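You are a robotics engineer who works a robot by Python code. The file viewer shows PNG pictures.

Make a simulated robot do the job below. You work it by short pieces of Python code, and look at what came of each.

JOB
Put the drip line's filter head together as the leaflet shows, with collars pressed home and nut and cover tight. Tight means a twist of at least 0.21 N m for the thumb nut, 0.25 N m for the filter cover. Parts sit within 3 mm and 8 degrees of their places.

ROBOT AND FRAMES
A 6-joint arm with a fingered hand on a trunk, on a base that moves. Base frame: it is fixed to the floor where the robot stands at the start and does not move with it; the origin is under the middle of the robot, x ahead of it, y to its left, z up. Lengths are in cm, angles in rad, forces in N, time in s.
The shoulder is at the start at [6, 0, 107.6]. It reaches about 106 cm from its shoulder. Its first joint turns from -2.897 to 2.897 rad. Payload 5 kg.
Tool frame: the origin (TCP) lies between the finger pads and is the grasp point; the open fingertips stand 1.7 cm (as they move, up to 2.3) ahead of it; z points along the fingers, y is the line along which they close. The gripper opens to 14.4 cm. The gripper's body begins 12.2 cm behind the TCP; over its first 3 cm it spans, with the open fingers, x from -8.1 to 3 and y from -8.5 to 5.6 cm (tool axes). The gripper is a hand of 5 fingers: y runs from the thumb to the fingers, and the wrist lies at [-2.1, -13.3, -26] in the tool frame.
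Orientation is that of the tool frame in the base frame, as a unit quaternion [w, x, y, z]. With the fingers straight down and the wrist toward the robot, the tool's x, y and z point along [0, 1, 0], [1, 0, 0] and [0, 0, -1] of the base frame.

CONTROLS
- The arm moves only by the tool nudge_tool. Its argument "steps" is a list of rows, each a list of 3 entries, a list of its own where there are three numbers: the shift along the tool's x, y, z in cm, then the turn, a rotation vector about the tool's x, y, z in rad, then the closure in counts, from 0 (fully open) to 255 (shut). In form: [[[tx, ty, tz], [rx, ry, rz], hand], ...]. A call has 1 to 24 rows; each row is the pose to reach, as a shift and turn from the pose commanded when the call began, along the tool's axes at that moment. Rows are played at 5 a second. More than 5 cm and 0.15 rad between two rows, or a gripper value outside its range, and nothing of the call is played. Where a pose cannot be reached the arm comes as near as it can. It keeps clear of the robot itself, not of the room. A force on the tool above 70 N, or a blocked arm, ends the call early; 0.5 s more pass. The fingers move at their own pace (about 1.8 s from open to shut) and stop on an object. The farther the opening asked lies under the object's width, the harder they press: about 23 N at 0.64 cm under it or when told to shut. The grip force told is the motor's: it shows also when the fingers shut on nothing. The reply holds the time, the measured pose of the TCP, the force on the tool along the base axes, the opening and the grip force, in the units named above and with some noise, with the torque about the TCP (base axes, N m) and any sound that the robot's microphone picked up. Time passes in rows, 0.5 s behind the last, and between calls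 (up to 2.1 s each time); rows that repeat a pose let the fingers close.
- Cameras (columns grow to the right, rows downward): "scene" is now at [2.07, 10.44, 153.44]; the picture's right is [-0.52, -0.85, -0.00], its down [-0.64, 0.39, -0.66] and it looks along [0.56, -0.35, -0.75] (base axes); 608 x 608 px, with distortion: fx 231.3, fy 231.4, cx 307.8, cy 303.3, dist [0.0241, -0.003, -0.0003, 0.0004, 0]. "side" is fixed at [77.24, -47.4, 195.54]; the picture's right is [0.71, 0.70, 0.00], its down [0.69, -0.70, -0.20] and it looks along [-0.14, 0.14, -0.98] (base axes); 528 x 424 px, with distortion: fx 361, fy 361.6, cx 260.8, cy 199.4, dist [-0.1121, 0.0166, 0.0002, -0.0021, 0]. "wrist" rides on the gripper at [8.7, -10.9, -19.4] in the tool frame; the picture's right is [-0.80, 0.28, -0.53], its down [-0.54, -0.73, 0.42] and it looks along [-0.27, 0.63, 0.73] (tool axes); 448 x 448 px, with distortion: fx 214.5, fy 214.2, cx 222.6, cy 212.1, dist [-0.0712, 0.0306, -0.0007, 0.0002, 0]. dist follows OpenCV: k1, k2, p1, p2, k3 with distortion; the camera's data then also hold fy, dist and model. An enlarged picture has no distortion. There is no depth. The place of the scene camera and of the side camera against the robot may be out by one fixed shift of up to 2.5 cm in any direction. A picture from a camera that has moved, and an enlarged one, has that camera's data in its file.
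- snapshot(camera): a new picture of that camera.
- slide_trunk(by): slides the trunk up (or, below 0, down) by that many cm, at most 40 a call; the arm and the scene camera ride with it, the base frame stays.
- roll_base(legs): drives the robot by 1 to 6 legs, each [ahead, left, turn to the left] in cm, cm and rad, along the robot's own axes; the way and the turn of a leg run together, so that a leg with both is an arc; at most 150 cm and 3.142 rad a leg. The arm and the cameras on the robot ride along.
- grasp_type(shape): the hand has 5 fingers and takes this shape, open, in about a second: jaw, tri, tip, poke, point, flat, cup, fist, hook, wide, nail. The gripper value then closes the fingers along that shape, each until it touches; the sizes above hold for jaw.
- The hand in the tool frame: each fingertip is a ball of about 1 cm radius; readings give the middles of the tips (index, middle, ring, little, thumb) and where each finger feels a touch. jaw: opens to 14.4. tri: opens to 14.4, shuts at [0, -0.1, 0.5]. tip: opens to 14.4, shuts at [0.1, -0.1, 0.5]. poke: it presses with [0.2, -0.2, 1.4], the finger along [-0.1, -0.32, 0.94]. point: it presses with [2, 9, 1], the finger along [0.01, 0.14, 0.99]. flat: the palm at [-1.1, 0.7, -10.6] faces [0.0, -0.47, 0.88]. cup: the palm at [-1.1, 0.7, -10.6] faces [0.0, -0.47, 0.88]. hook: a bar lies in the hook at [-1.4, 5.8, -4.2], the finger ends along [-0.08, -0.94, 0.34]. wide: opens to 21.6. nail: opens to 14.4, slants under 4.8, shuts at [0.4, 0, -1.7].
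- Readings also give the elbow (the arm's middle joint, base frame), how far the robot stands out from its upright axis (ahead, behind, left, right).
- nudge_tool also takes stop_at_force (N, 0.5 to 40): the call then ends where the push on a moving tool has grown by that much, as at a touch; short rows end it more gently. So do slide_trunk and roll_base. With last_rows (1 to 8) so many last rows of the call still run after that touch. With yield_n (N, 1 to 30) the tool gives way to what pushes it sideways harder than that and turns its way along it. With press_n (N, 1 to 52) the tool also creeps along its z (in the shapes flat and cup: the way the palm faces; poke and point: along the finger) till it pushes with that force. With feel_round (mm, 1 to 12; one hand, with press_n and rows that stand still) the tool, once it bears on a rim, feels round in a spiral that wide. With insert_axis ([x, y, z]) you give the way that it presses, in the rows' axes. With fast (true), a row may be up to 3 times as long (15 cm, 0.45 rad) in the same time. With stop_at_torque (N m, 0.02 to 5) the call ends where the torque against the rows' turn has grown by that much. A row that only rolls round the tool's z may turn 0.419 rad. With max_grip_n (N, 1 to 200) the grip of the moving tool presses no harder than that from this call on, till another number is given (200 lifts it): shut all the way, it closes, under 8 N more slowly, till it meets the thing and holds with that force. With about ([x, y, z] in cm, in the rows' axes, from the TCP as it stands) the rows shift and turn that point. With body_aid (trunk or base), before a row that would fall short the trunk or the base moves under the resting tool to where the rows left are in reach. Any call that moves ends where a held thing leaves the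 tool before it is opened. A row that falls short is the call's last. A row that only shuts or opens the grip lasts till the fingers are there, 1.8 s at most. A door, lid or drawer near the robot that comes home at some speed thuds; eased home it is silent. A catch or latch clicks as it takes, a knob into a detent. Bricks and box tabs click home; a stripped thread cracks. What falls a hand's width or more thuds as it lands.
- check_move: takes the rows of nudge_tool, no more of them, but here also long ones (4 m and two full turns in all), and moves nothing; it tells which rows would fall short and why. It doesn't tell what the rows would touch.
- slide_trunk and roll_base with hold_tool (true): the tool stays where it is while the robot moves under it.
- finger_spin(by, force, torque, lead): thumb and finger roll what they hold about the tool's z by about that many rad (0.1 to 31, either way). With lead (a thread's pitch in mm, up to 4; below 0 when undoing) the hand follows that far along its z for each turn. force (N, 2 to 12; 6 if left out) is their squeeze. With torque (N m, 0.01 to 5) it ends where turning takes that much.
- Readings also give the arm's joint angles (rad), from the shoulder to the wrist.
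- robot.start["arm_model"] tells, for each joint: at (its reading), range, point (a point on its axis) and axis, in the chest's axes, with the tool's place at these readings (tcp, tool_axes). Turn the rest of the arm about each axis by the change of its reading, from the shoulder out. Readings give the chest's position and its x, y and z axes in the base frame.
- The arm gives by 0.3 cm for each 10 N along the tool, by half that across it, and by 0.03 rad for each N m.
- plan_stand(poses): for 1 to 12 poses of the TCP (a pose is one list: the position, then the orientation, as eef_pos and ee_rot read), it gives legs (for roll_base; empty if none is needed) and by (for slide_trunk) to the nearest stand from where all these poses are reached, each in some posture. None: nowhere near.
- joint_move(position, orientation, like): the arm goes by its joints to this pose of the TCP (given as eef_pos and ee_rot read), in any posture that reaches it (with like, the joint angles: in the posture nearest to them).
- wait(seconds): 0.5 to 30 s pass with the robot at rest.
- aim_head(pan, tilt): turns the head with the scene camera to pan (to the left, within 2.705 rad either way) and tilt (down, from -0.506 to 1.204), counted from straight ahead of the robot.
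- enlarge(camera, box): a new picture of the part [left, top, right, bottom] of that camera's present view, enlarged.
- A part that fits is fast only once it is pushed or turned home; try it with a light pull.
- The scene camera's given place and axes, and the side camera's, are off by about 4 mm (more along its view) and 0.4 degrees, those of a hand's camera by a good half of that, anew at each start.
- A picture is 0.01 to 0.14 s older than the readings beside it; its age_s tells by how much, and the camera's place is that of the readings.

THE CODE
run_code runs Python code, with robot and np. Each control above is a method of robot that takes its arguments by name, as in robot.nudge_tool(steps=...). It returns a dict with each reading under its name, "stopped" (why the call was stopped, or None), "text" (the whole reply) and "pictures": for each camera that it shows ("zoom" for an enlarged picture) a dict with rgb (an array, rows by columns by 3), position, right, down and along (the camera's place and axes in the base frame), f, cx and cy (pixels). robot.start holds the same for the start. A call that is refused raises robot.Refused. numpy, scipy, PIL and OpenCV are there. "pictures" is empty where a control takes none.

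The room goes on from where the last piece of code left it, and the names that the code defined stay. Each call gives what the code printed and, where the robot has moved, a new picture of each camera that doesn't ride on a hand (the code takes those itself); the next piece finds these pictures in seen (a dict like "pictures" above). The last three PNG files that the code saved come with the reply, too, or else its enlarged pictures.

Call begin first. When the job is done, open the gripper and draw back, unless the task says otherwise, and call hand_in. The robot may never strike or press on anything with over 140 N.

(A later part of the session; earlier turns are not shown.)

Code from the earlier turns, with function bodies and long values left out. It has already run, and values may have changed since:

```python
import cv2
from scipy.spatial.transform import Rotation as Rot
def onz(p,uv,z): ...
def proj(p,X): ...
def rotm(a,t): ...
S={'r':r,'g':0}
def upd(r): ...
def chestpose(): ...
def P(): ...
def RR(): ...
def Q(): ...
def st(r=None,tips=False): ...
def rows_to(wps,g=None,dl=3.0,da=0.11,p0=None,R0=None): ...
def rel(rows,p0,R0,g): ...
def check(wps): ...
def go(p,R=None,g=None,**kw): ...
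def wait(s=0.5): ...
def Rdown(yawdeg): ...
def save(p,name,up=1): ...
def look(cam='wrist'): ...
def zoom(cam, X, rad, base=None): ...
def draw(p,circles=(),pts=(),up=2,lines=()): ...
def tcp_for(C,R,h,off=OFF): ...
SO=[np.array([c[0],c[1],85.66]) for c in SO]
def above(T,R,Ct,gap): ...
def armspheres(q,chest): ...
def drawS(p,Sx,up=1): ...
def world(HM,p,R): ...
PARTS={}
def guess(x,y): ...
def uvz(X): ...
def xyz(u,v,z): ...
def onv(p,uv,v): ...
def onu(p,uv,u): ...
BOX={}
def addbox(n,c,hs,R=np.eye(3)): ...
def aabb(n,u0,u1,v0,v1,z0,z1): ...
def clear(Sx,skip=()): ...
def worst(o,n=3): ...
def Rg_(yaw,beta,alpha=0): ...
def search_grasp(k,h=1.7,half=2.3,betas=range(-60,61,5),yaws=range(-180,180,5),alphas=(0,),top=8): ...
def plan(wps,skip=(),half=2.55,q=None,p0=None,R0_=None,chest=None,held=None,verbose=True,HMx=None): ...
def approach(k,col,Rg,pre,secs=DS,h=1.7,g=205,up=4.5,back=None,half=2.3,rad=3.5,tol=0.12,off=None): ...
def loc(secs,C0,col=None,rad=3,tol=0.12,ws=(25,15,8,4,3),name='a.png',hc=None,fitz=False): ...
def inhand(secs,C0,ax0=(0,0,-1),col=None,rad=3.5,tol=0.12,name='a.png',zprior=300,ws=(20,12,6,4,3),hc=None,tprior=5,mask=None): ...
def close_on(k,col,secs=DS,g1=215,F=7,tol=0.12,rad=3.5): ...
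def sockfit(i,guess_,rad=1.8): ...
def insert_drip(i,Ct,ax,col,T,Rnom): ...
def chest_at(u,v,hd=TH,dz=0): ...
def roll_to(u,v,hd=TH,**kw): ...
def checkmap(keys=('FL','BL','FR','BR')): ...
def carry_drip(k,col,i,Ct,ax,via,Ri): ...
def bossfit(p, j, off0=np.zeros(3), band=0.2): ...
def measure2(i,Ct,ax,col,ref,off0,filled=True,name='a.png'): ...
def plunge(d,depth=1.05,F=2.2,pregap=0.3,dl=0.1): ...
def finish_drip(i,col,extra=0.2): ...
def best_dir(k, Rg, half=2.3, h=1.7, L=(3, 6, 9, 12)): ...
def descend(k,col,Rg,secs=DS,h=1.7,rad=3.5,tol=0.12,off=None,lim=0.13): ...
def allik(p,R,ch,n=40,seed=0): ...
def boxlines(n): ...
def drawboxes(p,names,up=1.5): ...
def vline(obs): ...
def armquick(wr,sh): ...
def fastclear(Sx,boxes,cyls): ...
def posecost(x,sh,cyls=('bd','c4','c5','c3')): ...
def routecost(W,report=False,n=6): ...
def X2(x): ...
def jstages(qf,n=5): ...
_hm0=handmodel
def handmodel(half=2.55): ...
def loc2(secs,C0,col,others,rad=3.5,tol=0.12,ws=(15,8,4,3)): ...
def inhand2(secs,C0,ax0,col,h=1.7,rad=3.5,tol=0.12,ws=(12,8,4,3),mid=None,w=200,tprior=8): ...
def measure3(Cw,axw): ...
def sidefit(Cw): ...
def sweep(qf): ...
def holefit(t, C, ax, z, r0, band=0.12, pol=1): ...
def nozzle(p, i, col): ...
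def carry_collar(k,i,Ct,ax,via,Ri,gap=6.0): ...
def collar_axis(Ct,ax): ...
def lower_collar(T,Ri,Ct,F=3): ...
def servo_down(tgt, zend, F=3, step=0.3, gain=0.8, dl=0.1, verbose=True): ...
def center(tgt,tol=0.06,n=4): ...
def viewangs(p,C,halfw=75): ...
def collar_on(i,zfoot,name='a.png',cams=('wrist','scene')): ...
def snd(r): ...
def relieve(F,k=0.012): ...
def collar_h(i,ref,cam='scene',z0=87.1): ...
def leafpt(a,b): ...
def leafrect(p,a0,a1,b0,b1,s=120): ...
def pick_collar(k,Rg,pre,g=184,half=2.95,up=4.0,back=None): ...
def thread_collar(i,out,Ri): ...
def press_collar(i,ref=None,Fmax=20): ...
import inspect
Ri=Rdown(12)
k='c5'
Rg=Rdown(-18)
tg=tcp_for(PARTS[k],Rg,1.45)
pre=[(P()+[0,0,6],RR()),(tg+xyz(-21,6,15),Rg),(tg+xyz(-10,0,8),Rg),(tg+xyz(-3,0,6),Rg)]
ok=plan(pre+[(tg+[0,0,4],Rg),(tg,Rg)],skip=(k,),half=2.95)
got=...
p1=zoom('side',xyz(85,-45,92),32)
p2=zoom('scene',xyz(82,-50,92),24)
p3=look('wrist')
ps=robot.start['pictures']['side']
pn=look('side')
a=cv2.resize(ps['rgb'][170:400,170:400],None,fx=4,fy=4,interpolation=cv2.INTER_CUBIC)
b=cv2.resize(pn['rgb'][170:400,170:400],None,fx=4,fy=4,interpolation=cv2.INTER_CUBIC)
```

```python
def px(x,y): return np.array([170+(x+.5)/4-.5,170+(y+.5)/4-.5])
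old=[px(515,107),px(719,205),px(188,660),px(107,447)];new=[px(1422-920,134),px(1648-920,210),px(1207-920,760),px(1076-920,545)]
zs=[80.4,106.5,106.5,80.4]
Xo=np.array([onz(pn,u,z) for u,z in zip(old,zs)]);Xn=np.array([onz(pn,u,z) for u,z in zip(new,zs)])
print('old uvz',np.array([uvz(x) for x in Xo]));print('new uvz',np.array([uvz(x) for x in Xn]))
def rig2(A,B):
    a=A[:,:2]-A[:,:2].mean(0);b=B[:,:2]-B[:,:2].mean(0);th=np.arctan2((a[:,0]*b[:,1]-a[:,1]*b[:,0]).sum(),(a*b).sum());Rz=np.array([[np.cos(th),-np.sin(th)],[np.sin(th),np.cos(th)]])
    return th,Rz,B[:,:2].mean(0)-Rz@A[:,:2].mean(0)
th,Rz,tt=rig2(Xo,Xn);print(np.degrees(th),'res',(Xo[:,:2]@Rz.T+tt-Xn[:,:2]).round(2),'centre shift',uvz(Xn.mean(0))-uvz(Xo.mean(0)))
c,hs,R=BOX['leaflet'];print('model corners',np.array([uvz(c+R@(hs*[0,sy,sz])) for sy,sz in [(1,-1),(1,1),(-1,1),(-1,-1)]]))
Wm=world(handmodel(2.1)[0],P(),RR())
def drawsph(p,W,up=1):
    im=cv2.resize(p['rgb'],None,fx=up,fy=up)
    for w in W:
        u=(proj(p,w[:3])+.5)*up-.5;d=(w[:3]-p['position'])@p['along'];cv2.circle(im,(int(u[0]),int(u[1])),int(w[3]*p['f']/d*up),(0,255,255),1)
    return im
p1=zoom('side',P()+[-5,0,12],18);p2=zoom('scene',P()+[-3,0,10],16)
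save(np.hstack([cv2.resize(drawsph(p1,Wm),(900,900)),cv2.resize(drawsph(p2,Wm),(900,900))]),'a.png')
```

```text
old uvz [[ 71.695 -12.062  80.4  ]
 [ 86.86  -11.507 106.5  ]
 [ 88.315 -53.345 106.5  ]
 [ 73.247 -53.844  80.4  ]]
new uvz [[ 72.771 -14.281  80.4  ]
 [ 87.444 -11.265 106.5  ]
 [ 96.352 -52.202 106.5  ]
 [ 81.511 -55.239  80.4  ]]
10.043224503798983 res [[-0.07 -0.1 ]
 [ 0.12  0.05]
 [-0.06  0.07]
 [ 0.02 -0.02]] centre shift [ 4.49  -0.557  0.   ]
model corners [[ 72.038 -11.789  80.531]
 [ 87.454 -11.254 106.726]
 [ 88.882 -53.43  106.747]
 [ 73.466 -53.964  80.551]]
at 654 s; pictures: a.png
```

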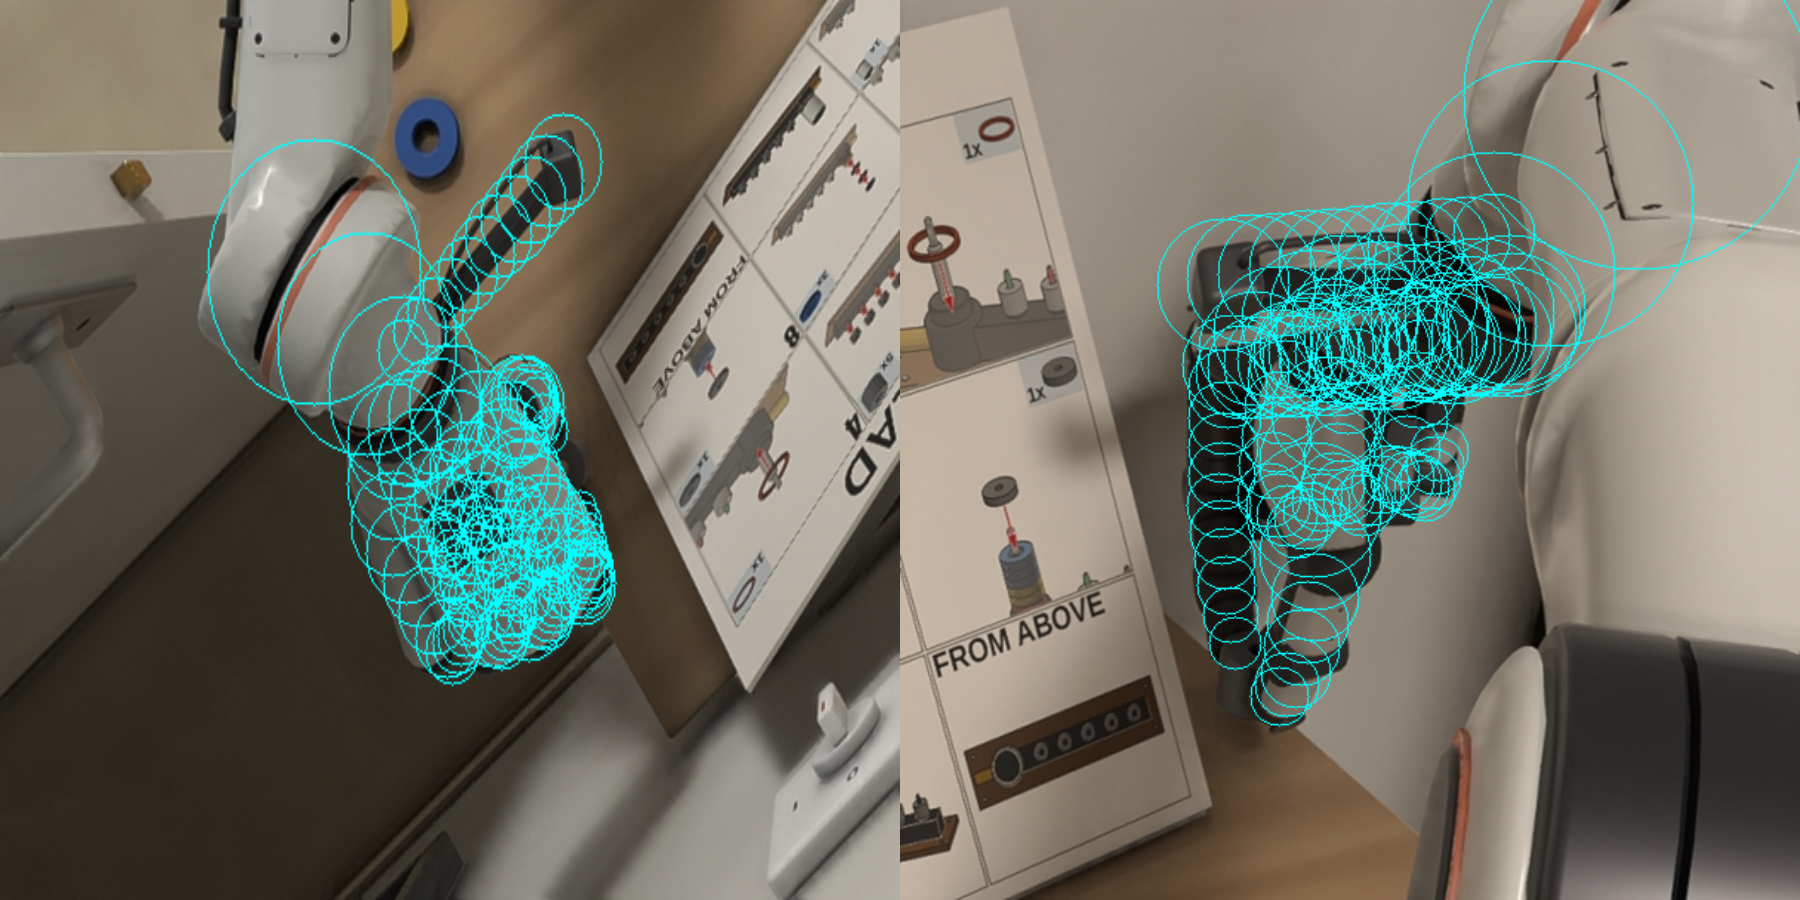

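```python
print(S['r'].keys())
LOG=[]
_upd0=upd
def upd(r):
    LOG.append(r['text']);return _upd0(r)
LEAF=['leaflet','foot','gus1','gus2','gus1b','gus2b'];BOX0={k:BOX[k] for k in LEAF}
def setleaf(th,Rz,tt):
    R3=np.eye(3);R3[:2,:2]=Rz
    for k in LEAF:
        c,hs,R=BOX0[k];BOX[k]=(R3@c+np.r_[tt,0],hs,R3@R)
setleaf(th,Rz,tt)
c,hs,R=BOX['foot'];print('foot corners',np.array([uvz(c+R@(hs*[sx,sy,0])) for sx in (-1,1) for sy in (-1,1)]))
print('clear at deepest',worst(clear(world(handmodel(2.95)[0],tg,Rg),skip=('c5',)),5))
LEAF_ref=look('side')
def leafcorners(p=None,guess=None,show=False):
    p=look('side') if p is None else p;out=[]
    g=cv2.cvtColor(p['rgb'],cv2.COLOR_RGB2GRAY)
    for X in guess:
        u=proj(p,X).astype(np.float32).reshape(1,1,2)
        u=cv2.cornerSubPix(g,u.copy(),(4,4),(-1,-1),(3,30,0.01)).ravel();out.append(onz(p,u,X[2]))
    return np.array(out)
print(np.array([uvz(x) for x in leafcorners(LEAF_ref,Xn)]))
held=np.array([np.r_[got[0]+got[1]*1.2,1.6]])
via=[(tg+xyz(0,-0.5,4),Rg),(tg+xyz(-4,-0.5,6),Rg),(tg+xyz(-10,0,8),Rg),(tg+xyz(-21,6,15),Rg)]
plan(via,skip=('c5',),half=2.3,held=held)
```

```text
dict_keys(['stopped', 'text', 'time', 'eef_pos', 'ee_rot', 'ft_force', 'ft_torque', 'gripper_width', 'grasp_force', 'shape', 'fingertips', 'touch', 'joint angles', 'elbow', "joints allow a turn about the tool's z of", 'trunk travel left (down, up)', 'robot x, y, heading', 'stands out', 'chest position', 'chest axes', 'head pan, tilt', 'pictures'])
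foot corners [[ 81.605 -54.99   80.2  ]
 [ 72.944 -13.688  80.2  ]
 [100.396 -51.049  80.2  ]
 [ 91.735  -9.747  80.2  ]]
clear at deepest [('table', 0.3), ('leaflet', 2.0), ('foot', 2.8), ('door', 6.2), ('latch', 8.0)]
[[ 72.698 -14.34   80.4  ]
 [ 87.474 -11.27  106.5  ]
 [ 96.276 -52.268 106.5  ]
 [ 81.529 -55.416  80.4  ]]
0 ok  err 0.0 step 0.08 J6 1.15 marg 0.69 hand [('leaflet', 3.4), ('foot', 5.6), ('door', 5.8)] arm [('door', 4.0), ('handle', 6.9)] [ 0.67  0.87  0.73  0.03  1.15 -0.91]
1 ok  err 0.0 step 0.07 J6 1.11 marg 0.77 hand [('leaflet', 3.3), ('door', 3.4), ('foot', 5.9)] arm [('door', 1.6), ('handle', 7.2)] [ 0.71  0.73  0.92  0.08  1.11 -0.96]
2 BAD err 0.0 step 0.07 J6 1.07 marg 0.96 hand [('door', 2.8), ('handle', 4.9), ('leaflet', 5.0)] arm [('door', 1.0), ('latch', 8.1)] [ 0.76  0.54  1.16  0.14  1.07 -1.04]
3 ok  err 0.0 step 0.06 J6 1.07 marg 1.04 hand [('door', 3.2), ('latch', 5.1), ('handle', 5.4)] arm [('door', 1.9), ('latch', 10.4)] [ 0.83  0.16  1.52  0.15  1.13 -1.12]
at 654 s; pictures: none, as the robot has not moved
```

```python
print(S['r']['text'])
a=cv2.resize(ps['rgb'][250:400,0:200],None,fx=4.5,fy=4.5,interpolation=cv2.INTER_CUBIC);b=cv2.resize(pn['rgb'][250:400,0:200],None,fx=4.5,fy=4.5,interpolation=cv2.INTER_CUBIC)
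save(np.hstack([a,b]),'a.png')
ims=[]
via=[(tg+xyz(-0.5,-0.3,4),Rg),(tg+xyz(-4,0,6),Rg),(tg+xyz(-9,1.0,8),Rg)]
print(plan(via+[(tg+xyz(-21,6,15),Rg)],skip=('c5',),half=2.3,held=held))
for w in via[:2]:
    r=go(*w,dl=0.6,stop_at_force=3);wait(.5);st();print(np.array([uvz(x) for x in leafcorners(None,Xn)])[:,:2].ravel())
    if r['stopped']: break
p1=zoom('side',P()+[-8,0,12],22);save(p1['rgb'],'b.png')
```

```text
time: 654.3
eef_pos: [76.88, -69.54, 84.41]
ee_rot: [0.0, 0.81, 0.586, 0.0]
ft_force: [0.3, 1.2, -0.4]
ft_torque: [0.01, -0.03, 0.02]
gripper_width: 2.09
grasp_force: 10.2
shape: tip
fingertips: [[0.16, 1.99, 0.55], [-1.2, -0.44, -8.27], [-3.61, -0.67, -9.24], [-5.19, -0.79, -9.97], [0.02, -2.3, 0.36]]
touch: [[0.02, 1.14, 0.53], -, -, -, [-0.04, -1.48, 0.39]]
joint angles: [0.656, 0.846, 0.0, 0.806, 0.058, 1.082, -0.888]
elbow: [34.39, -37.99, 110.26]
joints allow a turn about the tool's z of: [1.396, -0.349]
trunk travel left (down, up): [-30.5, 28.5]
robot x, y, heading: [7.38, -16.75, -0.127]
stands out: [81.4, 31.9, 31.9, 52.7]
chest position: [7.95, -16.98, 89.54]
chest axes: [[0.9917, -0.1288, -0.0015], [0.1288, 0.9917, 0.001], [0.0013, -0.0011, 1.0]]
head pan, tilt: [-0.398, 0.649]
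0 ok  err 0.0 step 0.05 J6 1.13 marg 0.74 hand [('leaflet', 3.1), ('foot', 5.4), ('door', 5.6)] arm [('door', 3.8), ('handle', 7.1)] [ 0.67  0.84  0.77  0.04  1.13 -0.91]
1 ok  err 0.0 step 0.06 J6 1.10 marg 0.80 hand [('leaflet', 3.1), ('door', 3.9), ('foot', 5.6)] arm [('door', 2.0), ('handle', 7.4)] [ 0.7   0.71  0.94  0.08  1.1  -0.95]
2 ok  err 0.0 step 0.08 J6 1.06 marg 0.99 hand [('door', 3.6), ('leaflet', 4.6), ('handle', 6.0)] arm [('door', 1.8), ('latch', 8.6)] [ 0.74  0.55  1.16  0.13  1.06 -1.01]
3 ok  err 0.0 step 0.06 J6 1.06 marg 1.04 hand [('door', 3.9), ('latch', 5.4), ('handle', 6.4)] arm [('door', 2.8), ('latch', 10.8)] [ 0.83  0.16  1.52  0.15  1.13 -1.12]
True
t 656.1 p [76.1, -70.36, 86.13] q [0.0, 0.81, 0.586, 0.0] F [-0.06, -0.34, -0.09] T [0.0, 0.04, 0.02] w 2.09 gf 9.8 stop None
    {'touch': [[0.18, 1.18, 0.59], None, None, None, [0.07, -1.47, 0.38]]}
[ 72.697 -14.338  87.473 -11.267  96.269 -52.245  81.515 -55.401]
t 658.6 p [72.76, -69.48, 87.82] q [0.001, 0.807, 0.59, -0.003] F [-0.2, -0.27, -0.31] T [0.03, -0.03, 0.01] w 2.06 gf 9.7 stop None
    {'touch': [[0.09, 1.19, 0.6], None, None, None, [-0.16, -1.51, 0.37]]}
[ 72.703 -14.346  87.47  -11.265  96.284 -52.25   81.508 -55.37 ]
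at 659 s; pictures: scene, side, a.png, b.png
```

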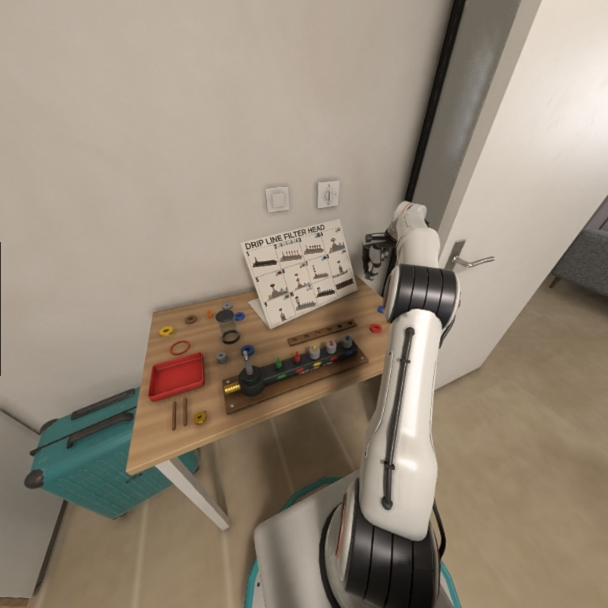

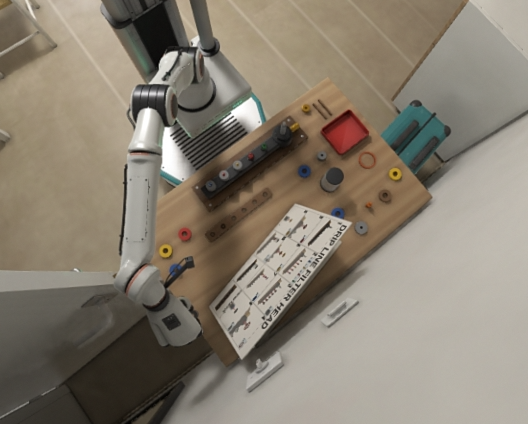

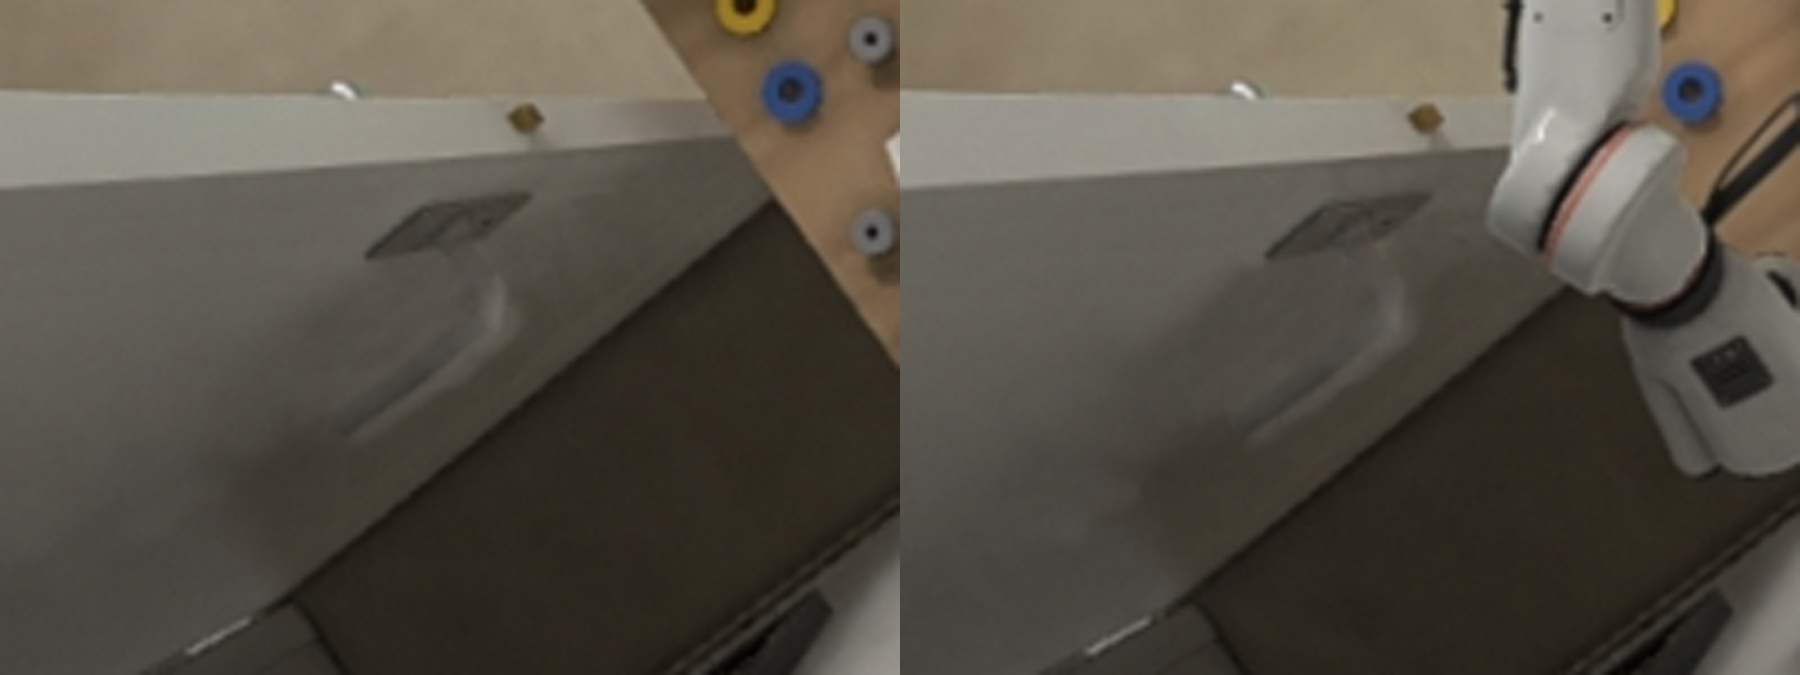

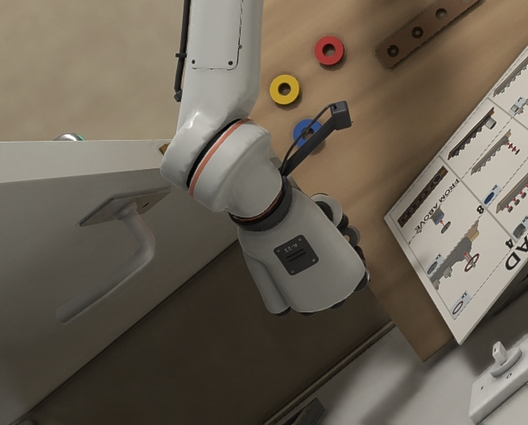

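```python
for k_ in ['door','latch','handle']:
    c,hs,R=BOX[k_];print(k_,uvz(c),hs)
Wa=armspheres(Q(),chestpose());Wr=P()+RR()@np.array([-2.1,-13.3,-26]);print('wrist',uvz(Wr))
def boxlines(k_,z0=None,z1=None):
    c,hs,R=BOX[k_];L=[]
    cs=[c+R@(hs*[sx,sy,0]) for sx,sy in [(-1,-1),(-1,1),(1,1),(1,-1)]]
    for z in (z0,z1):
        for i in range(4):
            a_=cs[i].copy();b_=cs[(i+1)%4].copy();a_[2]=b_[2]=z
            if np.linalg.norm(a_-b_)>12:
                if uvz(a_)[1]<uvz(b_)[1]: a_,b_=b_,a_
                b_=a_+(b_-a_)/np.linalg.norm(b_-a_)*10
            if uvz(a_)[1]>-85: L.append((a_,b_))
    return L
ims=[]
for cam,rad in (('side',14),('scene',14)):
    p=zoom(cam,Wr+xyz(-2,-4,0),rad);p2=dict(p);p2['rgb']=drawsph(p,Wa[-6:]);ims.append(cv2.resize(draw(p2,lines=boxlines('door',Wr[2],Wr[2]),up=2),(900,900)) if cam=='scene' else cv2.resize(draw(p2,lines=boxlines('door',Wr[2],Wr[2]),up=2),(1080,900)))
save(np.hstack(ims),'a.png')
```

```text
door [  61.65 -113.5   102.5 ] [  2.35  46.5  102.5 ]
latch [ 61.75 -67.   100.25] [1.25 1.   1.25]
handle [ 61.5 -79.4 102.5] [9.  7.6 3.5]
wrist [ 67.811 -58.976 113.858]
at 659 s; pictures: a.png
```

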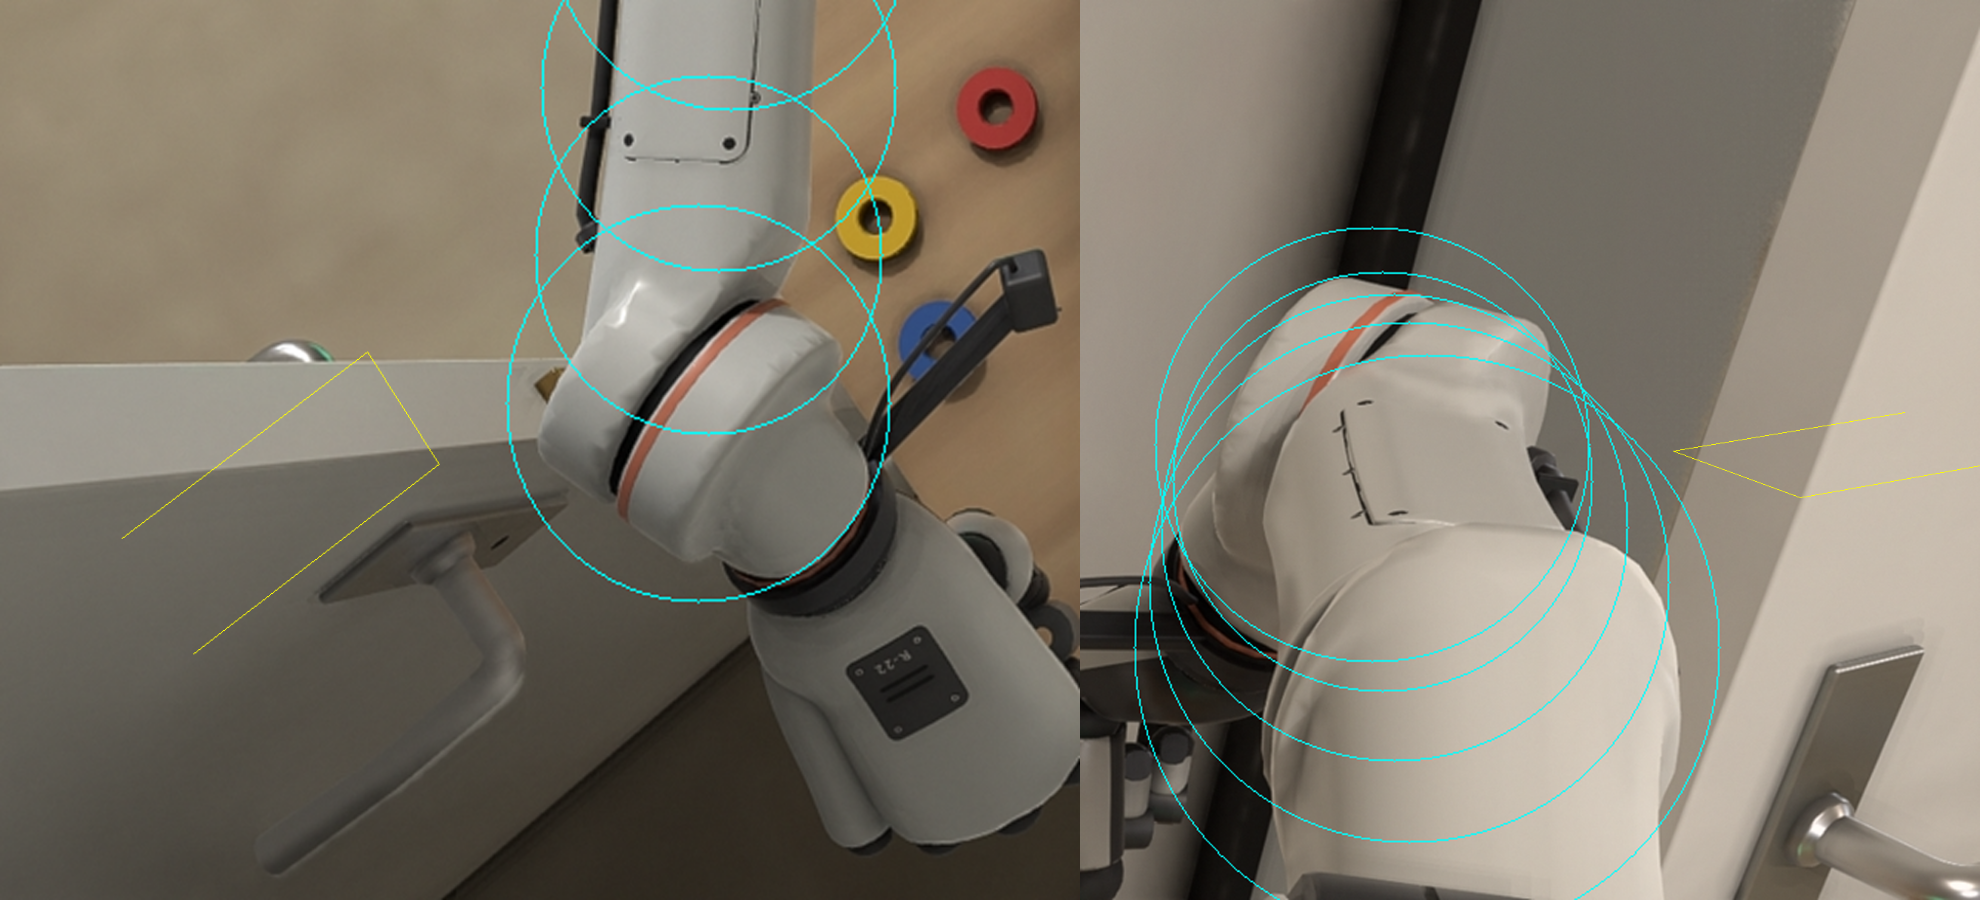

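```python
r=go(tg+xyz(-9,2,8),Rg,dl=0.8,stop_at_force=3);st()
r=go(tg+xyz(-16,6,12),Rg,dl=1.0,stop_at_force=3);st()
print(np.array([uvz(x) for x in leafcorners(None,Xn)])[:,:2].ravel())
Ri=Rdown(15)
if not r['stopped']: out=carry_collar('c5',1,*got,[(tg+xyz(-21,9,17),Rg)],Ri=Ri)
```

```text
t 661.5 p [68.01, -66.73, 90.06] q [0.002, 0.81, 0.586, 0.001] F [-0.4, -0.6, -1.2] T [0.02, -0.01, 0.0] w 2.01 gf 9.5 stop None
    {'touch': [[0.18, 1.25, 0.56], None, None, None, [-0.11, -1.39, 0.45]], "joints allow a turn about the tool's z of": [1.92, -0.698]}
t 665.4 p [61.73, -61.81, 94.12] q [-0.001, 0.808, 0.589, 0.0] F [-0.2, 0.5, 0.1] T [0.0, -0.02, -0.03] w 1.99 gf 10.5 stop None
    {'touch': [[0.2, 1.28, 0.61], None, None, None, [-0.06, -1.35, 0.44]], "joints allow a turn about the tool's z of": [2.269, -1.222]}
[ 72.696 -14.344  87.467 -11.264  96.292 -52.261  81.568 -55.37 ]
Traceback (most recent call last):
  File "code117", line 4, in <module>
    Ri=Rdown(15)
  File "code9", line 70, in Rdown
    def Rdown(yawdeg): return Rz(np.radians(yawdeg))@R0   # yaw of tool y against base x
                              ~~^^^^^^^^^^^^^^^^^^^^
TypeError: 'numpy.ndarray' object is not callable
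at 665 s; pictures: scene, side
```

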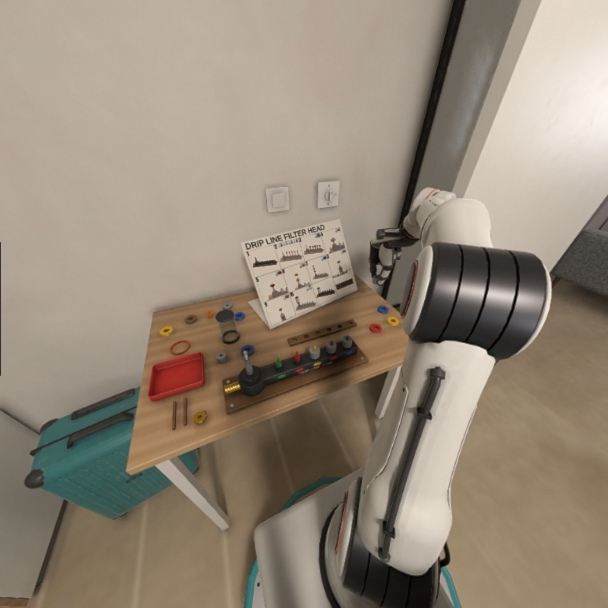

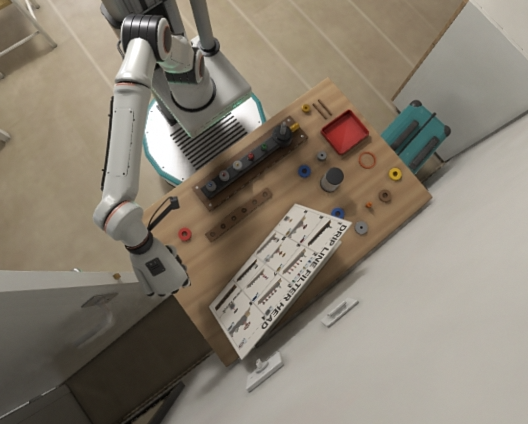

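```python
import dis,types
LEAFT=(th,Rz.copy(),tt.copy())
def Rz(a): return np.array([[np.cos(a),-np.sin(a),0],[np.sin(a),np.cos(a),0],[0,0,1.]])
def gl(code):
    s={i.argval for i in dis.get_instructions(code) if i.opname in('LOAD_GLOBAL','LOAD_NAME')}
    for c_ in code.co_consts:
        if isinstance(c_,types.CodeType): s|=gl(c_)
    return s
USED={}
for n_,f_ in list(globals().items()):
    if isinstance(f_,types.FunctionType) and f_.__globals__ is globals():
        for g_ in gl(f_.__code__): USED.setdefault(g_,[]).append(n_)
import builtins
print(sorted(k_ for k_ in USED if not hasattr(builtins,k_) and not callable(globals().get(k_))))
mine='f p q_ k res Rg tg pre got Ri via out foot c y b a w yaw ok p1 p2 p3 ps pn px old new zs Xo Xn th tt hs R Wm held r ims k_ Wa Wr cam rad LOG LEAF'.split()
print({m:USED[m] for m in mine if m in USED})
print(Rdown(12))
```

```text
['AL', 'AM', 'ANG', 'BLc', 'BOX', 'BOX0', 'BRc', 'CAL', 'CS', 'CYL', 'DS', 'GREY', 'HM', 'HMb', 'HX', 'Image', 'J0', 'JA', 'JI', 'JP', 'JR', 'L1', 'L2', 'LEAF', 'LOG', 'NA', 'NB', 'OFF', 'PARTS', 'R0', 'Rm', 'S', 'SCR', 'SHIFT', 'SIDEOFF', 'SO', 'TLc', 'TRc', 'TZ', 'T_', 'U', 'UV', 'V', 'WR', 'ZZ', 'cams', 'cols', 'cv2', 'dis', 'keys', 'np', 'robot', 'sh', 'tiles', 'types', 'xe', 'xs']
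{'LOG': ['upd'], 'LEAF': ['setleaf']}
[[-0.208  0.978  0.   ]
 [ 0.978  0.208  0.   ]
 [ 0.     0.    -1.   ]]
at 665 s; pictures: none, as the robot has not moved
```

```python
Ri=Rdown(15)
out=carry_collar('c5',1,*got,[(tg+xyz(-21,9,17),Rg)],Ri=Ri)
```

```text
t 671.1 p [51.17, -26.25, 97.14] q [0.0, 0.627, 0.779, -0.001] F [-0.23, 0.08, 0.12] T [-0.02, 0.03, 0.0] w 1.99 gf 10.1 stop None
    {'touch': [[0.28, 1.32, 0.61], None, None, None, [0.06, -1.38, 0.43]]}
    tips [[0.14, 1.96, 0.6], [-1.2, -0.44, -8.27], [-3.65, -0.53, -9.27], [-5.19, -0.79, -9.97], [0.1, -2.31, 0.43]] J [0.365, -0.476, 0.0, 2.135, 0.148, 1.197, -1.196]
inhand C [ 0.086 -0.082  1.879] ax [-0.    -0.001 -1.   ] tilt deg 0.1 (0.52, [117], 0.85)
  hole [ 0.086 -0.088 -0.421] 0.446 vs outline [ 0.086 -0.085 -0.421]
  boss off [-0.048 -0.052] 0.009 nozzle tip off [ 0.042 -0.053] (0.46, [104], 0.84)
at 671 s; pictures: scene, side, a.png
```

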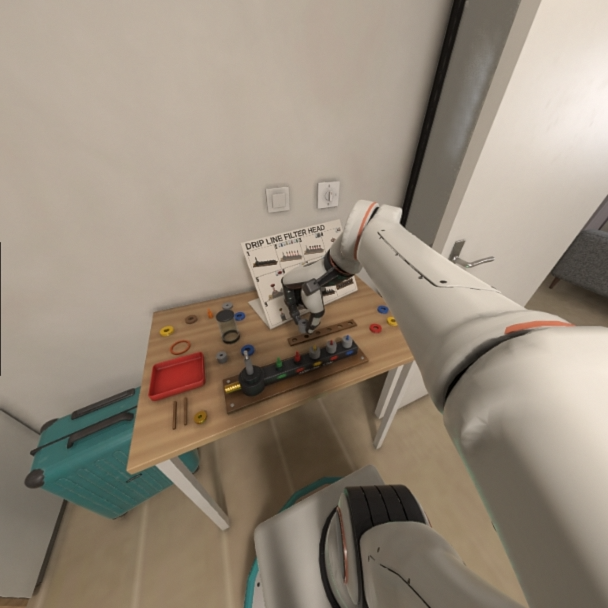

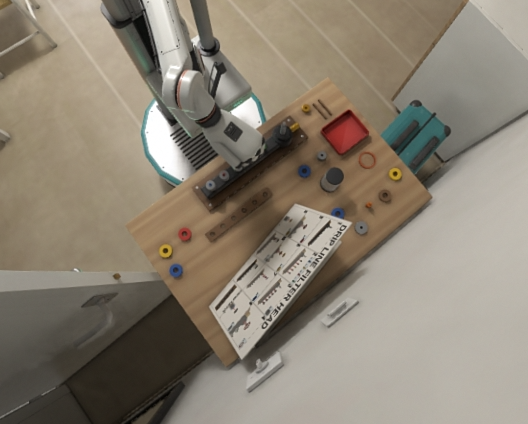

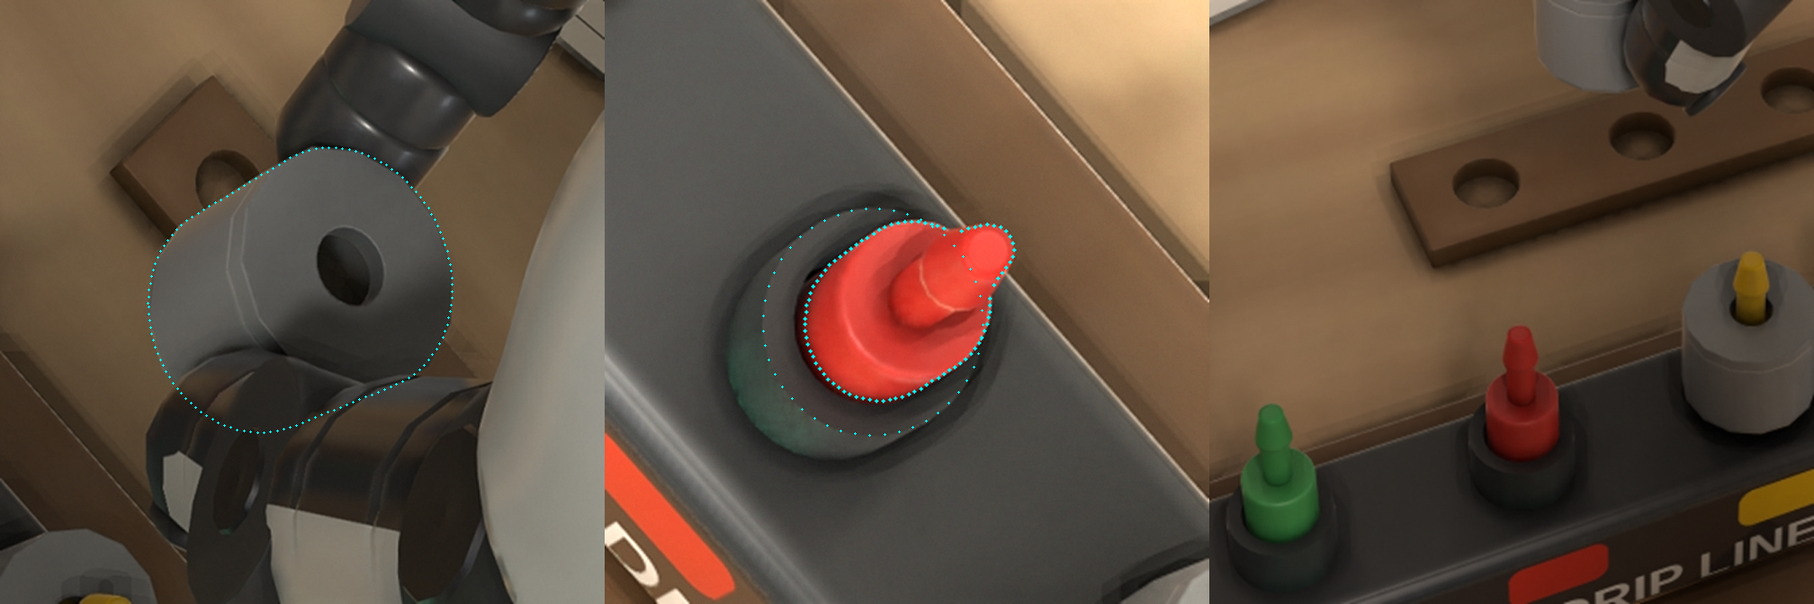

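```python
for t_ in LOG[-5:]: print(t_[:700]);print('---')
print(above(SO[1],Ri,got[0],10),above(SO[1],Ri,got[0],6))
```

```text
time: 661.5
eef_pos: [68.01, -66.73, 90.06]
ee_rot: [0.002, 0.81, 0.586, 0.001]
ft_force: [-0.4, -0.6, -1.2]
ft_torque: [0.02, -0.01, 0.0]
gripper_width: 2.01
grasp_force: 9.5
shape: tip
fingertips: [[0.12, 2.09, 0.59], [-1.2, -0.44, -8.27], [-3.65, -0.53, -9.27], [-5.19, -0.79, -9.97], [0.12, -2.21, 0.4]]
touch: [[0.18, 1.25, 0.56], -, -, -, [-0.11, -1.39, 0.45]]
joint angles: [0.723, 0.52, 0.0, 1.197, 0.133, 1.033, -0.984]
elbow: [27.58, -33.5, 118.44]
joints allow a turn about the tool's z of: [1.92, -0.698]
trunk travel left (down, up): [-30.5, 28.5]
robot x, y, heading: [7.38, -16.75, -0.127]
stands out: [72.3, 31.9, 31.9, 51.0]
chest position: [7.92, -16.97, 89.54]
chest axes: [[0.9917
---
time: 665.4
eef_pos: [61.73, -61.81, 94.12]
ee_rot: [-0.001, 0.808, 0.589, 0.0]
ft_force: [-0.2, 0.5, 0.1]
ft_torque: [0.0, -0.02, -0.03]
gripper_width: 1.99
grasp_force: 10.5
shape: tip
fingertips: [[0.14, 1.96, 0.6], [-1.2, -0.44, -8.27], [-3.65, -0.53, -9.27], [-5.19, -0.79, -9.97], [0.1, -2.31, 0.43]]
touch: [[0.2, 1.28, 0.61], -, -, -, [-0.06, -1.35, 0.44]]
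joint angles: [0.75, 0.274, 0.0, 1.449, 0.145, 1.054, -1.031]
elbow: [22.21, -27.84, 122.75]
joints allow a turn about the tool's z of: [2.269, -1.222]
trunk travel left (down, up): [-30.5, 28.5]
robot x, y, heading: [7.38, -16.75, -0.127]
stands out: [65.4, 31.9, 31.9, 46.9]
chest position: [7.68, -16.86, 89.61]
chest axes: [[0.9917
---
time: 670.0
eef_pos: [51.22, -26.36, 97.57]
ee_rot: [0.0, 0.63, 0.777, -0.001]
ft_force: [0.2, 0.2, -0.4]
ft_torque: [0.01, 0.0, -0.02]
gripper_width: 1.99
grasp_force: 9.5
shape: tip
fingertips: [[0.14, 1.96, 0.6], [-1.2, -0.44, -8.27], [-3.65, -0.53, -9.27], [-5.19, -0.79, -9.97], [0.1, -2.31, 0.43]]
touch: [[0.15, 1.34, 0.62], -, -, -, [-0.03, -1.45, 0.43]]
joint angles: [0.368, -0.476, 0.0, 2.122, 0.141, 1.206, -1.189]
elbow: [2.5, -11.84, 122.9]
out of reach, approached as far as the arm can: row 18 (row 18: the arm would meet the robot's body; short by 0.6 cm and 0.017 rad)
joints allow a turn about the tool's z of: [0.0, -1.396]
trunk travel left (down, up): [-30.5, 28.5]
robot x, y, 
---
time: 670.6
eef_pos: [51.18, -26.25, 97.13]
ee_rot: [0.0, 0.627, 0.779, -0.002]
ft_force: [-0.8, 0.2, 0.2]
ft_torque: [0.0, 0.03, 0.04]
gripper_width: 1.99
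grasp_force: 9.8
shape: tip
fingertips: [[0.14, 1.96, 0.6], [-1.2, -0.44, -8.27], [-3.65, -0.53, -9.27], [-5.19, -0.79, -9.97], [0.1, -2.31, 0.43]]
touch: [[0.22, 1.38, 0.59], -, -, -, [-0.03, -1.43, 0.42]]
joint angles: [0.365, -0.476, 0.0, 2.135, 0.148, 1.197, -1.196]
elbow: [2.21, -11.93, 122.85]
out of reach, approached as far as the arm can: row 1 (row 1: the arm would meet the robot's body; short by 0.5 cm and 0.0 rad)
joints allow a turn about the tool's z of: [0.0, -1.396]
trunk travel left (down, up): [-30.5, 28.5]
robot x, y, he
---
time: 671.1
eef_pos: [51.17, -26.25, 97.14]
ee_rot: [0.0, 0.627, 0.779, -0.001]
ft_force: [0.0, -0.8, -0.2]
mean force: [-0.23, 0.08, 0.12]
ft_torque: [-0.02, 0.03, 0.0]
gripper_width: 1.99
grasp_force: 10.1
shape: tip
fingertips: [[0.14, 1.96, 0.6], [-1.2, -0.44, -8.27], [-3.65, -0.53, -9.27], [-5.19, -0.79, -9.97], [0.1, -2.31, 0.43]]
touch: [[0.28, 1.32, 0.61], -, -, -, [0.06, -1.38, 0.43]]
joint angles: [0.365, -0.476, 0.0, 2.135, 0.148, 1.197, -1.196]
elbow: [2.21, -11.93, 122.85]
trunk travel left (down, up): [-30.5, 28.5]
robot x, y, heading: [7.38, -16.75, -0.127]
stands out: [51.2, 31.9, 31.9, 31.9]
chest position: [7.62, -16.86, 89.58]
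chest axes: [[0.9917, -0.1288, -0.0001], [0.12
---
[ 50.693 -23.664  97.54 ] [ 50.693 -23.664  93.54 ]
at 671 s; pictures: none, as the robot has not moved
```

```python
def upd(r):
    LOG.append(r['text'])
    if not r.get('stopped'):
        for l_ in r['text'].split('\n'):
            if 'out of reach' in l_ or 'short by' in l_:
                r['stopped']='SHORT: '+l_;print(r['stopped'])
    return _upd0(r)
r=robot.check_move(steps=rel([(P()+[0,0,1],RR())],P(),RR(),S['g']));print(r)
r=robot.check_move(steps=rel([(P()+xyz(5,0,0),RR()),(P()+xyz(-5,0,0),RR())],P(),RR(),S['g']));print(r)
```

```text
{'stopped': None, 'text': 'every row is in reach\nfingertips at the last pose, as now bent (base frame): [[53.2, -25.6, 97.6], [51.1, -27.4, 106.5], [51.4, -29.8, 107.5], [51.6, -31.4, 108.2], [49.0, -26.5, 97.8]]', 'every row is in reach': '', 'fingertips at the last pose, as now bent (base frame)': [[53.2, -25.6, 97.6], [51.1, -27.4, 106.5], [51.4, -29.8, 107.5], [51.6, -31.4, 108.2], [49.0, -26.5, 97.8]], 'pictures': {}}
{'stopped': None, 'text': "would fall short: row 2 (row 2: the arm would meet the robot's body; short by 4.9 cm and 0.0 rad; the last pose is in reach with the trunk moved by 15.0 cm; with body_aid the robot looks for a place from which the rows are in reach)\nfingertips at the last pose, as now bent (base frame): [[48.2, -25.0, 96.6], [46.2, -26.8, 105.5], [46.5, -29.2, 106.5], [46.6, -30.8, 107.2], [44.0, -25.9, 96.8]]", 'would fall short': "row 2 (row 2: the arm would meet the robot's body; short by 4.9 cm and 0.0 rad; the last pose is in reach with the trunk moved by 15.0 cm; with body_aid the robot looks for a place from which the rows are in reach)", 'fingertips at the last pose, as now bent (base frame)': [[48.2, -25.0, 96.6], [46.2, -26.8, 105.5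], [46.5, -29.2, 106.5], [46.6, -30.8, 107.2], [44.0, -25.9, 96.8]], 'pictures': {}}
at 671 s; pictures: scene, side
```

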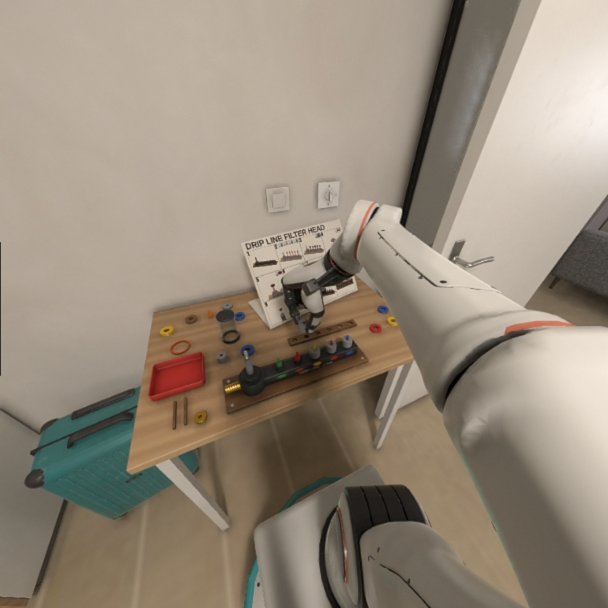

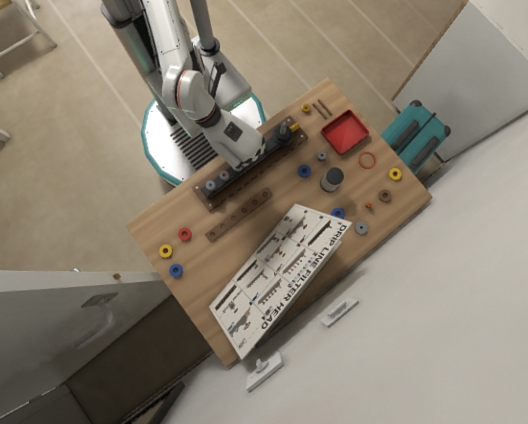

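```python
print(check([(np.array([49.9,-28.93,92.8]),rotm([0.01,0.628,0.778,0.005]) if 'rotm' in globals() else Rot.from_quat([0.628,0.778,0.005,0.01]).as_matrix()),(np.array([49.9,-28.93,98.8]),None)])[:250])
class Short(Exception): pass
def upd(r):
    LOG.append(r['text']);_upd0(r)
    for l_ in r['text'].split('\n'):
        if 'out of reach' in l_ or 'short by' in l_: raise Short(l_)
    return r
def path(wps,g=None,dl=3.0,da=0.11,**kw):
    tot=np.linalg.norm(np.array(wps[-1][0])-P())
    if len(wps)>1 or tot>3:
        rows=rows_to(wps,dl=8,da=0.3)
        if len(rows)>24: rows=rows_to(wps,dl=20,da=0.8)
        t_=robot.check_move(steps=rel(rows,P(),RR(),S['g']))['text']
        if 'every row is in reach' not in t_: raise Short(t_[:400])
    if g is not None: S['g']=g
    p0,R0=P(),RR();rows=rows_to(wps,dl=dl,da=da)
    while rows:
        ch,rows=rows[:24],rows[24:]
        r=upd(robot.nudge_tool(steps=rel(ch,p0,R0,S['g']),**kw))
        if r['stopped']: print('STOPPED',r['stopped']);return r
        p0,R0=ch[-1]
    if np.linalg.norm(P()-np.array(wps[-1][0]))>1.0: raise Short('ended off: %s'%(P()-np.array(wps[-1][0])))
    return r
r=roll_to(3.0,-15.7);st();print(Q())
```

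```text
Traceback (most recent call last):
  File "code122", line 1, in <module>
    print(check([(np.array([49.9,-28.93,92.8]),rotm([0.01,0.628,0.778,0.005]) if 'rotm' in globals() else Rot.from_quat([0.628,0.778,0.005,0.01]).as_matrix()),(np.array([49.9,-28.93,98.8]),None)])[:250])
                                               ~~~~^^^^^^^^^^^^^^^^^^^^^^^^^^
TypeError: rotm() missing 1 required positional argument: 't'
at 671 s; pictures: none, as the robot has not moved
```

```python
print(check([(np.array([49.9,-28.93,92.8]),Rot.from_quat([0.628,0.778,0.005,0.01]).as_matrix()),(np.array([49.9,-28.93,98.8]),None)])[:250])
class Short(Exception): pass
def upd(r):
    LOG.append(r['text']);_upd0(r)
    for l_ in r['text'].split('\n'):
        if 'out of reach' in l_ or 'short by' in l_: raise Short(l_)
    return r
def path(wps,g=None,dl=3.0,da=0.11,**kw):
    tot=np.linalg.norm(np.array(wps[-1][0])-P())
    if len(wps)>1 or tot>3:
        rows=rows_to(wps,dl=8,da=0.3)
        if len(rows)>24: rows=rows_to(wps,dl=20,da=0.8)
        t_=robot.check_move(steps=rel(rows,P(),RR(),S['g']))['text']
        if 'every row is in reach' not in t_: raise Short(t_[:400])
    if g is not None: S['g']=g
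    p0,R0=P(),RR();rows=rows_to(wps,dl=dl,da=da)
    while rows:
        ch,rows=rows[:24],rows[24:]
        r=upd(robot.nudge_tool(steps=rel(ch,p0,R0,S['g']),**kw))
        if r['stopped']: print('STOPPED',r['stopped']);return r
        p0,R0=ch[-1]
    if np.linalg.norm(P()-np.array(wps[-1][0]))>1.0: raise Short('ended off: %s'%(P()-np.array(wps[-1][0])))
    return r
r=roll_to(3.0,-15.7);st();print(Q())
```

```text
would fall short: row 1, 2 (row 1: the arm would meet the robot's body; short by 5.0 cm and 0.035 rad; another posture of the arm reaches the last pose; with body_aid the robot looks for a place from which the rows are in reach)
fingertips at the las
[1.0, -16.22, -0.126] [  3.106 -15.951   0.   ] None [1.25, -16.11, 89.62]
t 672.4 p [44.8, -25.39, 97.14] q [0.0, 0.627, 0.779, -0.001] F [-0.3, 0.3, 0.1] T [0.0, -0.03, -0.01] w 1.99 gf 10.0 stop None
    {'touch': [[0.2, 1.3, 0.56], None, None, None, [-0.1, -1.4, 0.41]]}
[ 0.363 -0.478  0.     2.135  0.148  1.199 -1.194]
at 672 s; pictures: scene, side
```

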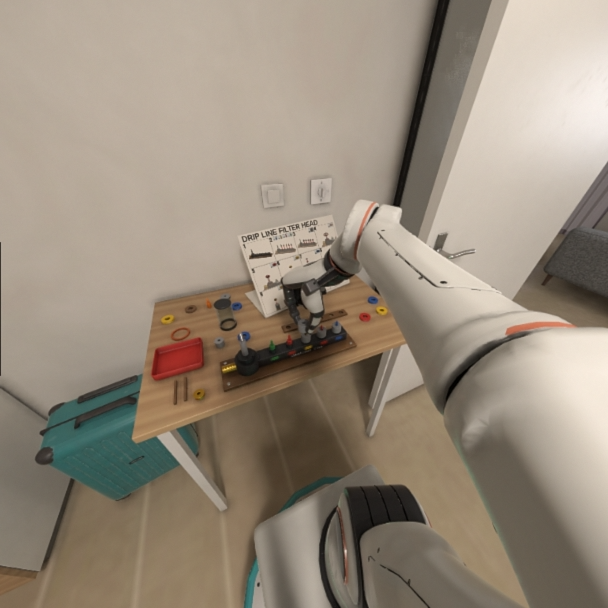

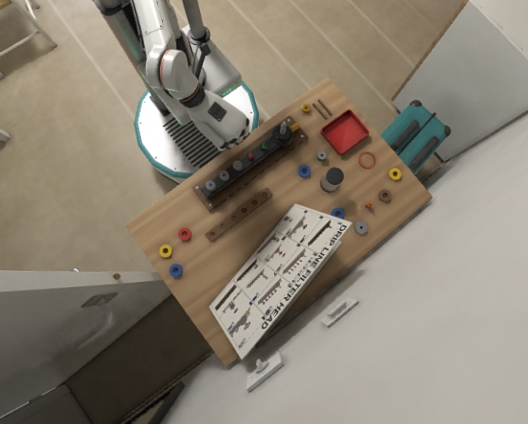

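```python
Ri=Rdown(12)
out=carry_collar('c5',1,out[0],out[1],[(P()+xyz(4,0,0),RR())],Ri=Ri)
```

```text
t 675.3 p [50.67, -23.68, 93.29] q [-0.001, 0.63, 0.777, 0.001] F [0.1, 0.1, 0.27] T [-0.03, -0.02, -0.03] w 2.28 gf 10.2 stop None
    {'touch': [[0.19, 1.2, 0.46], None, None, None, [0.02, -1.52, 0.39]]}
    tips [[0.07, 1.94, 0.51], [-1.2, -0.44, -8.27], [-3.65, -0.53, -9.27], [-5.19, -0.79, -9.97], [0.05, -2.35, 0.34]] J [0.232, -0.335, 0.0, 2.122, 0.192, 0.981, -1.047]
inhand C [ 0.063 -0.169  1.879] ax [-0.012 -0.012 -1.   ] tilt deg 1.1 (0.5, [114], 0.88)
  hole [ 0.053 -0.218 -0.42 ] 0.45 vs outline [ 0.036 -0.196 -0.42 ]
  boss off [-0.035 -0.129] 0.011 nozzle tip off [ 0.167 -0.128] (0.55, [103], 0.81)
at 675 s; pictures: scene, side, a.png
```

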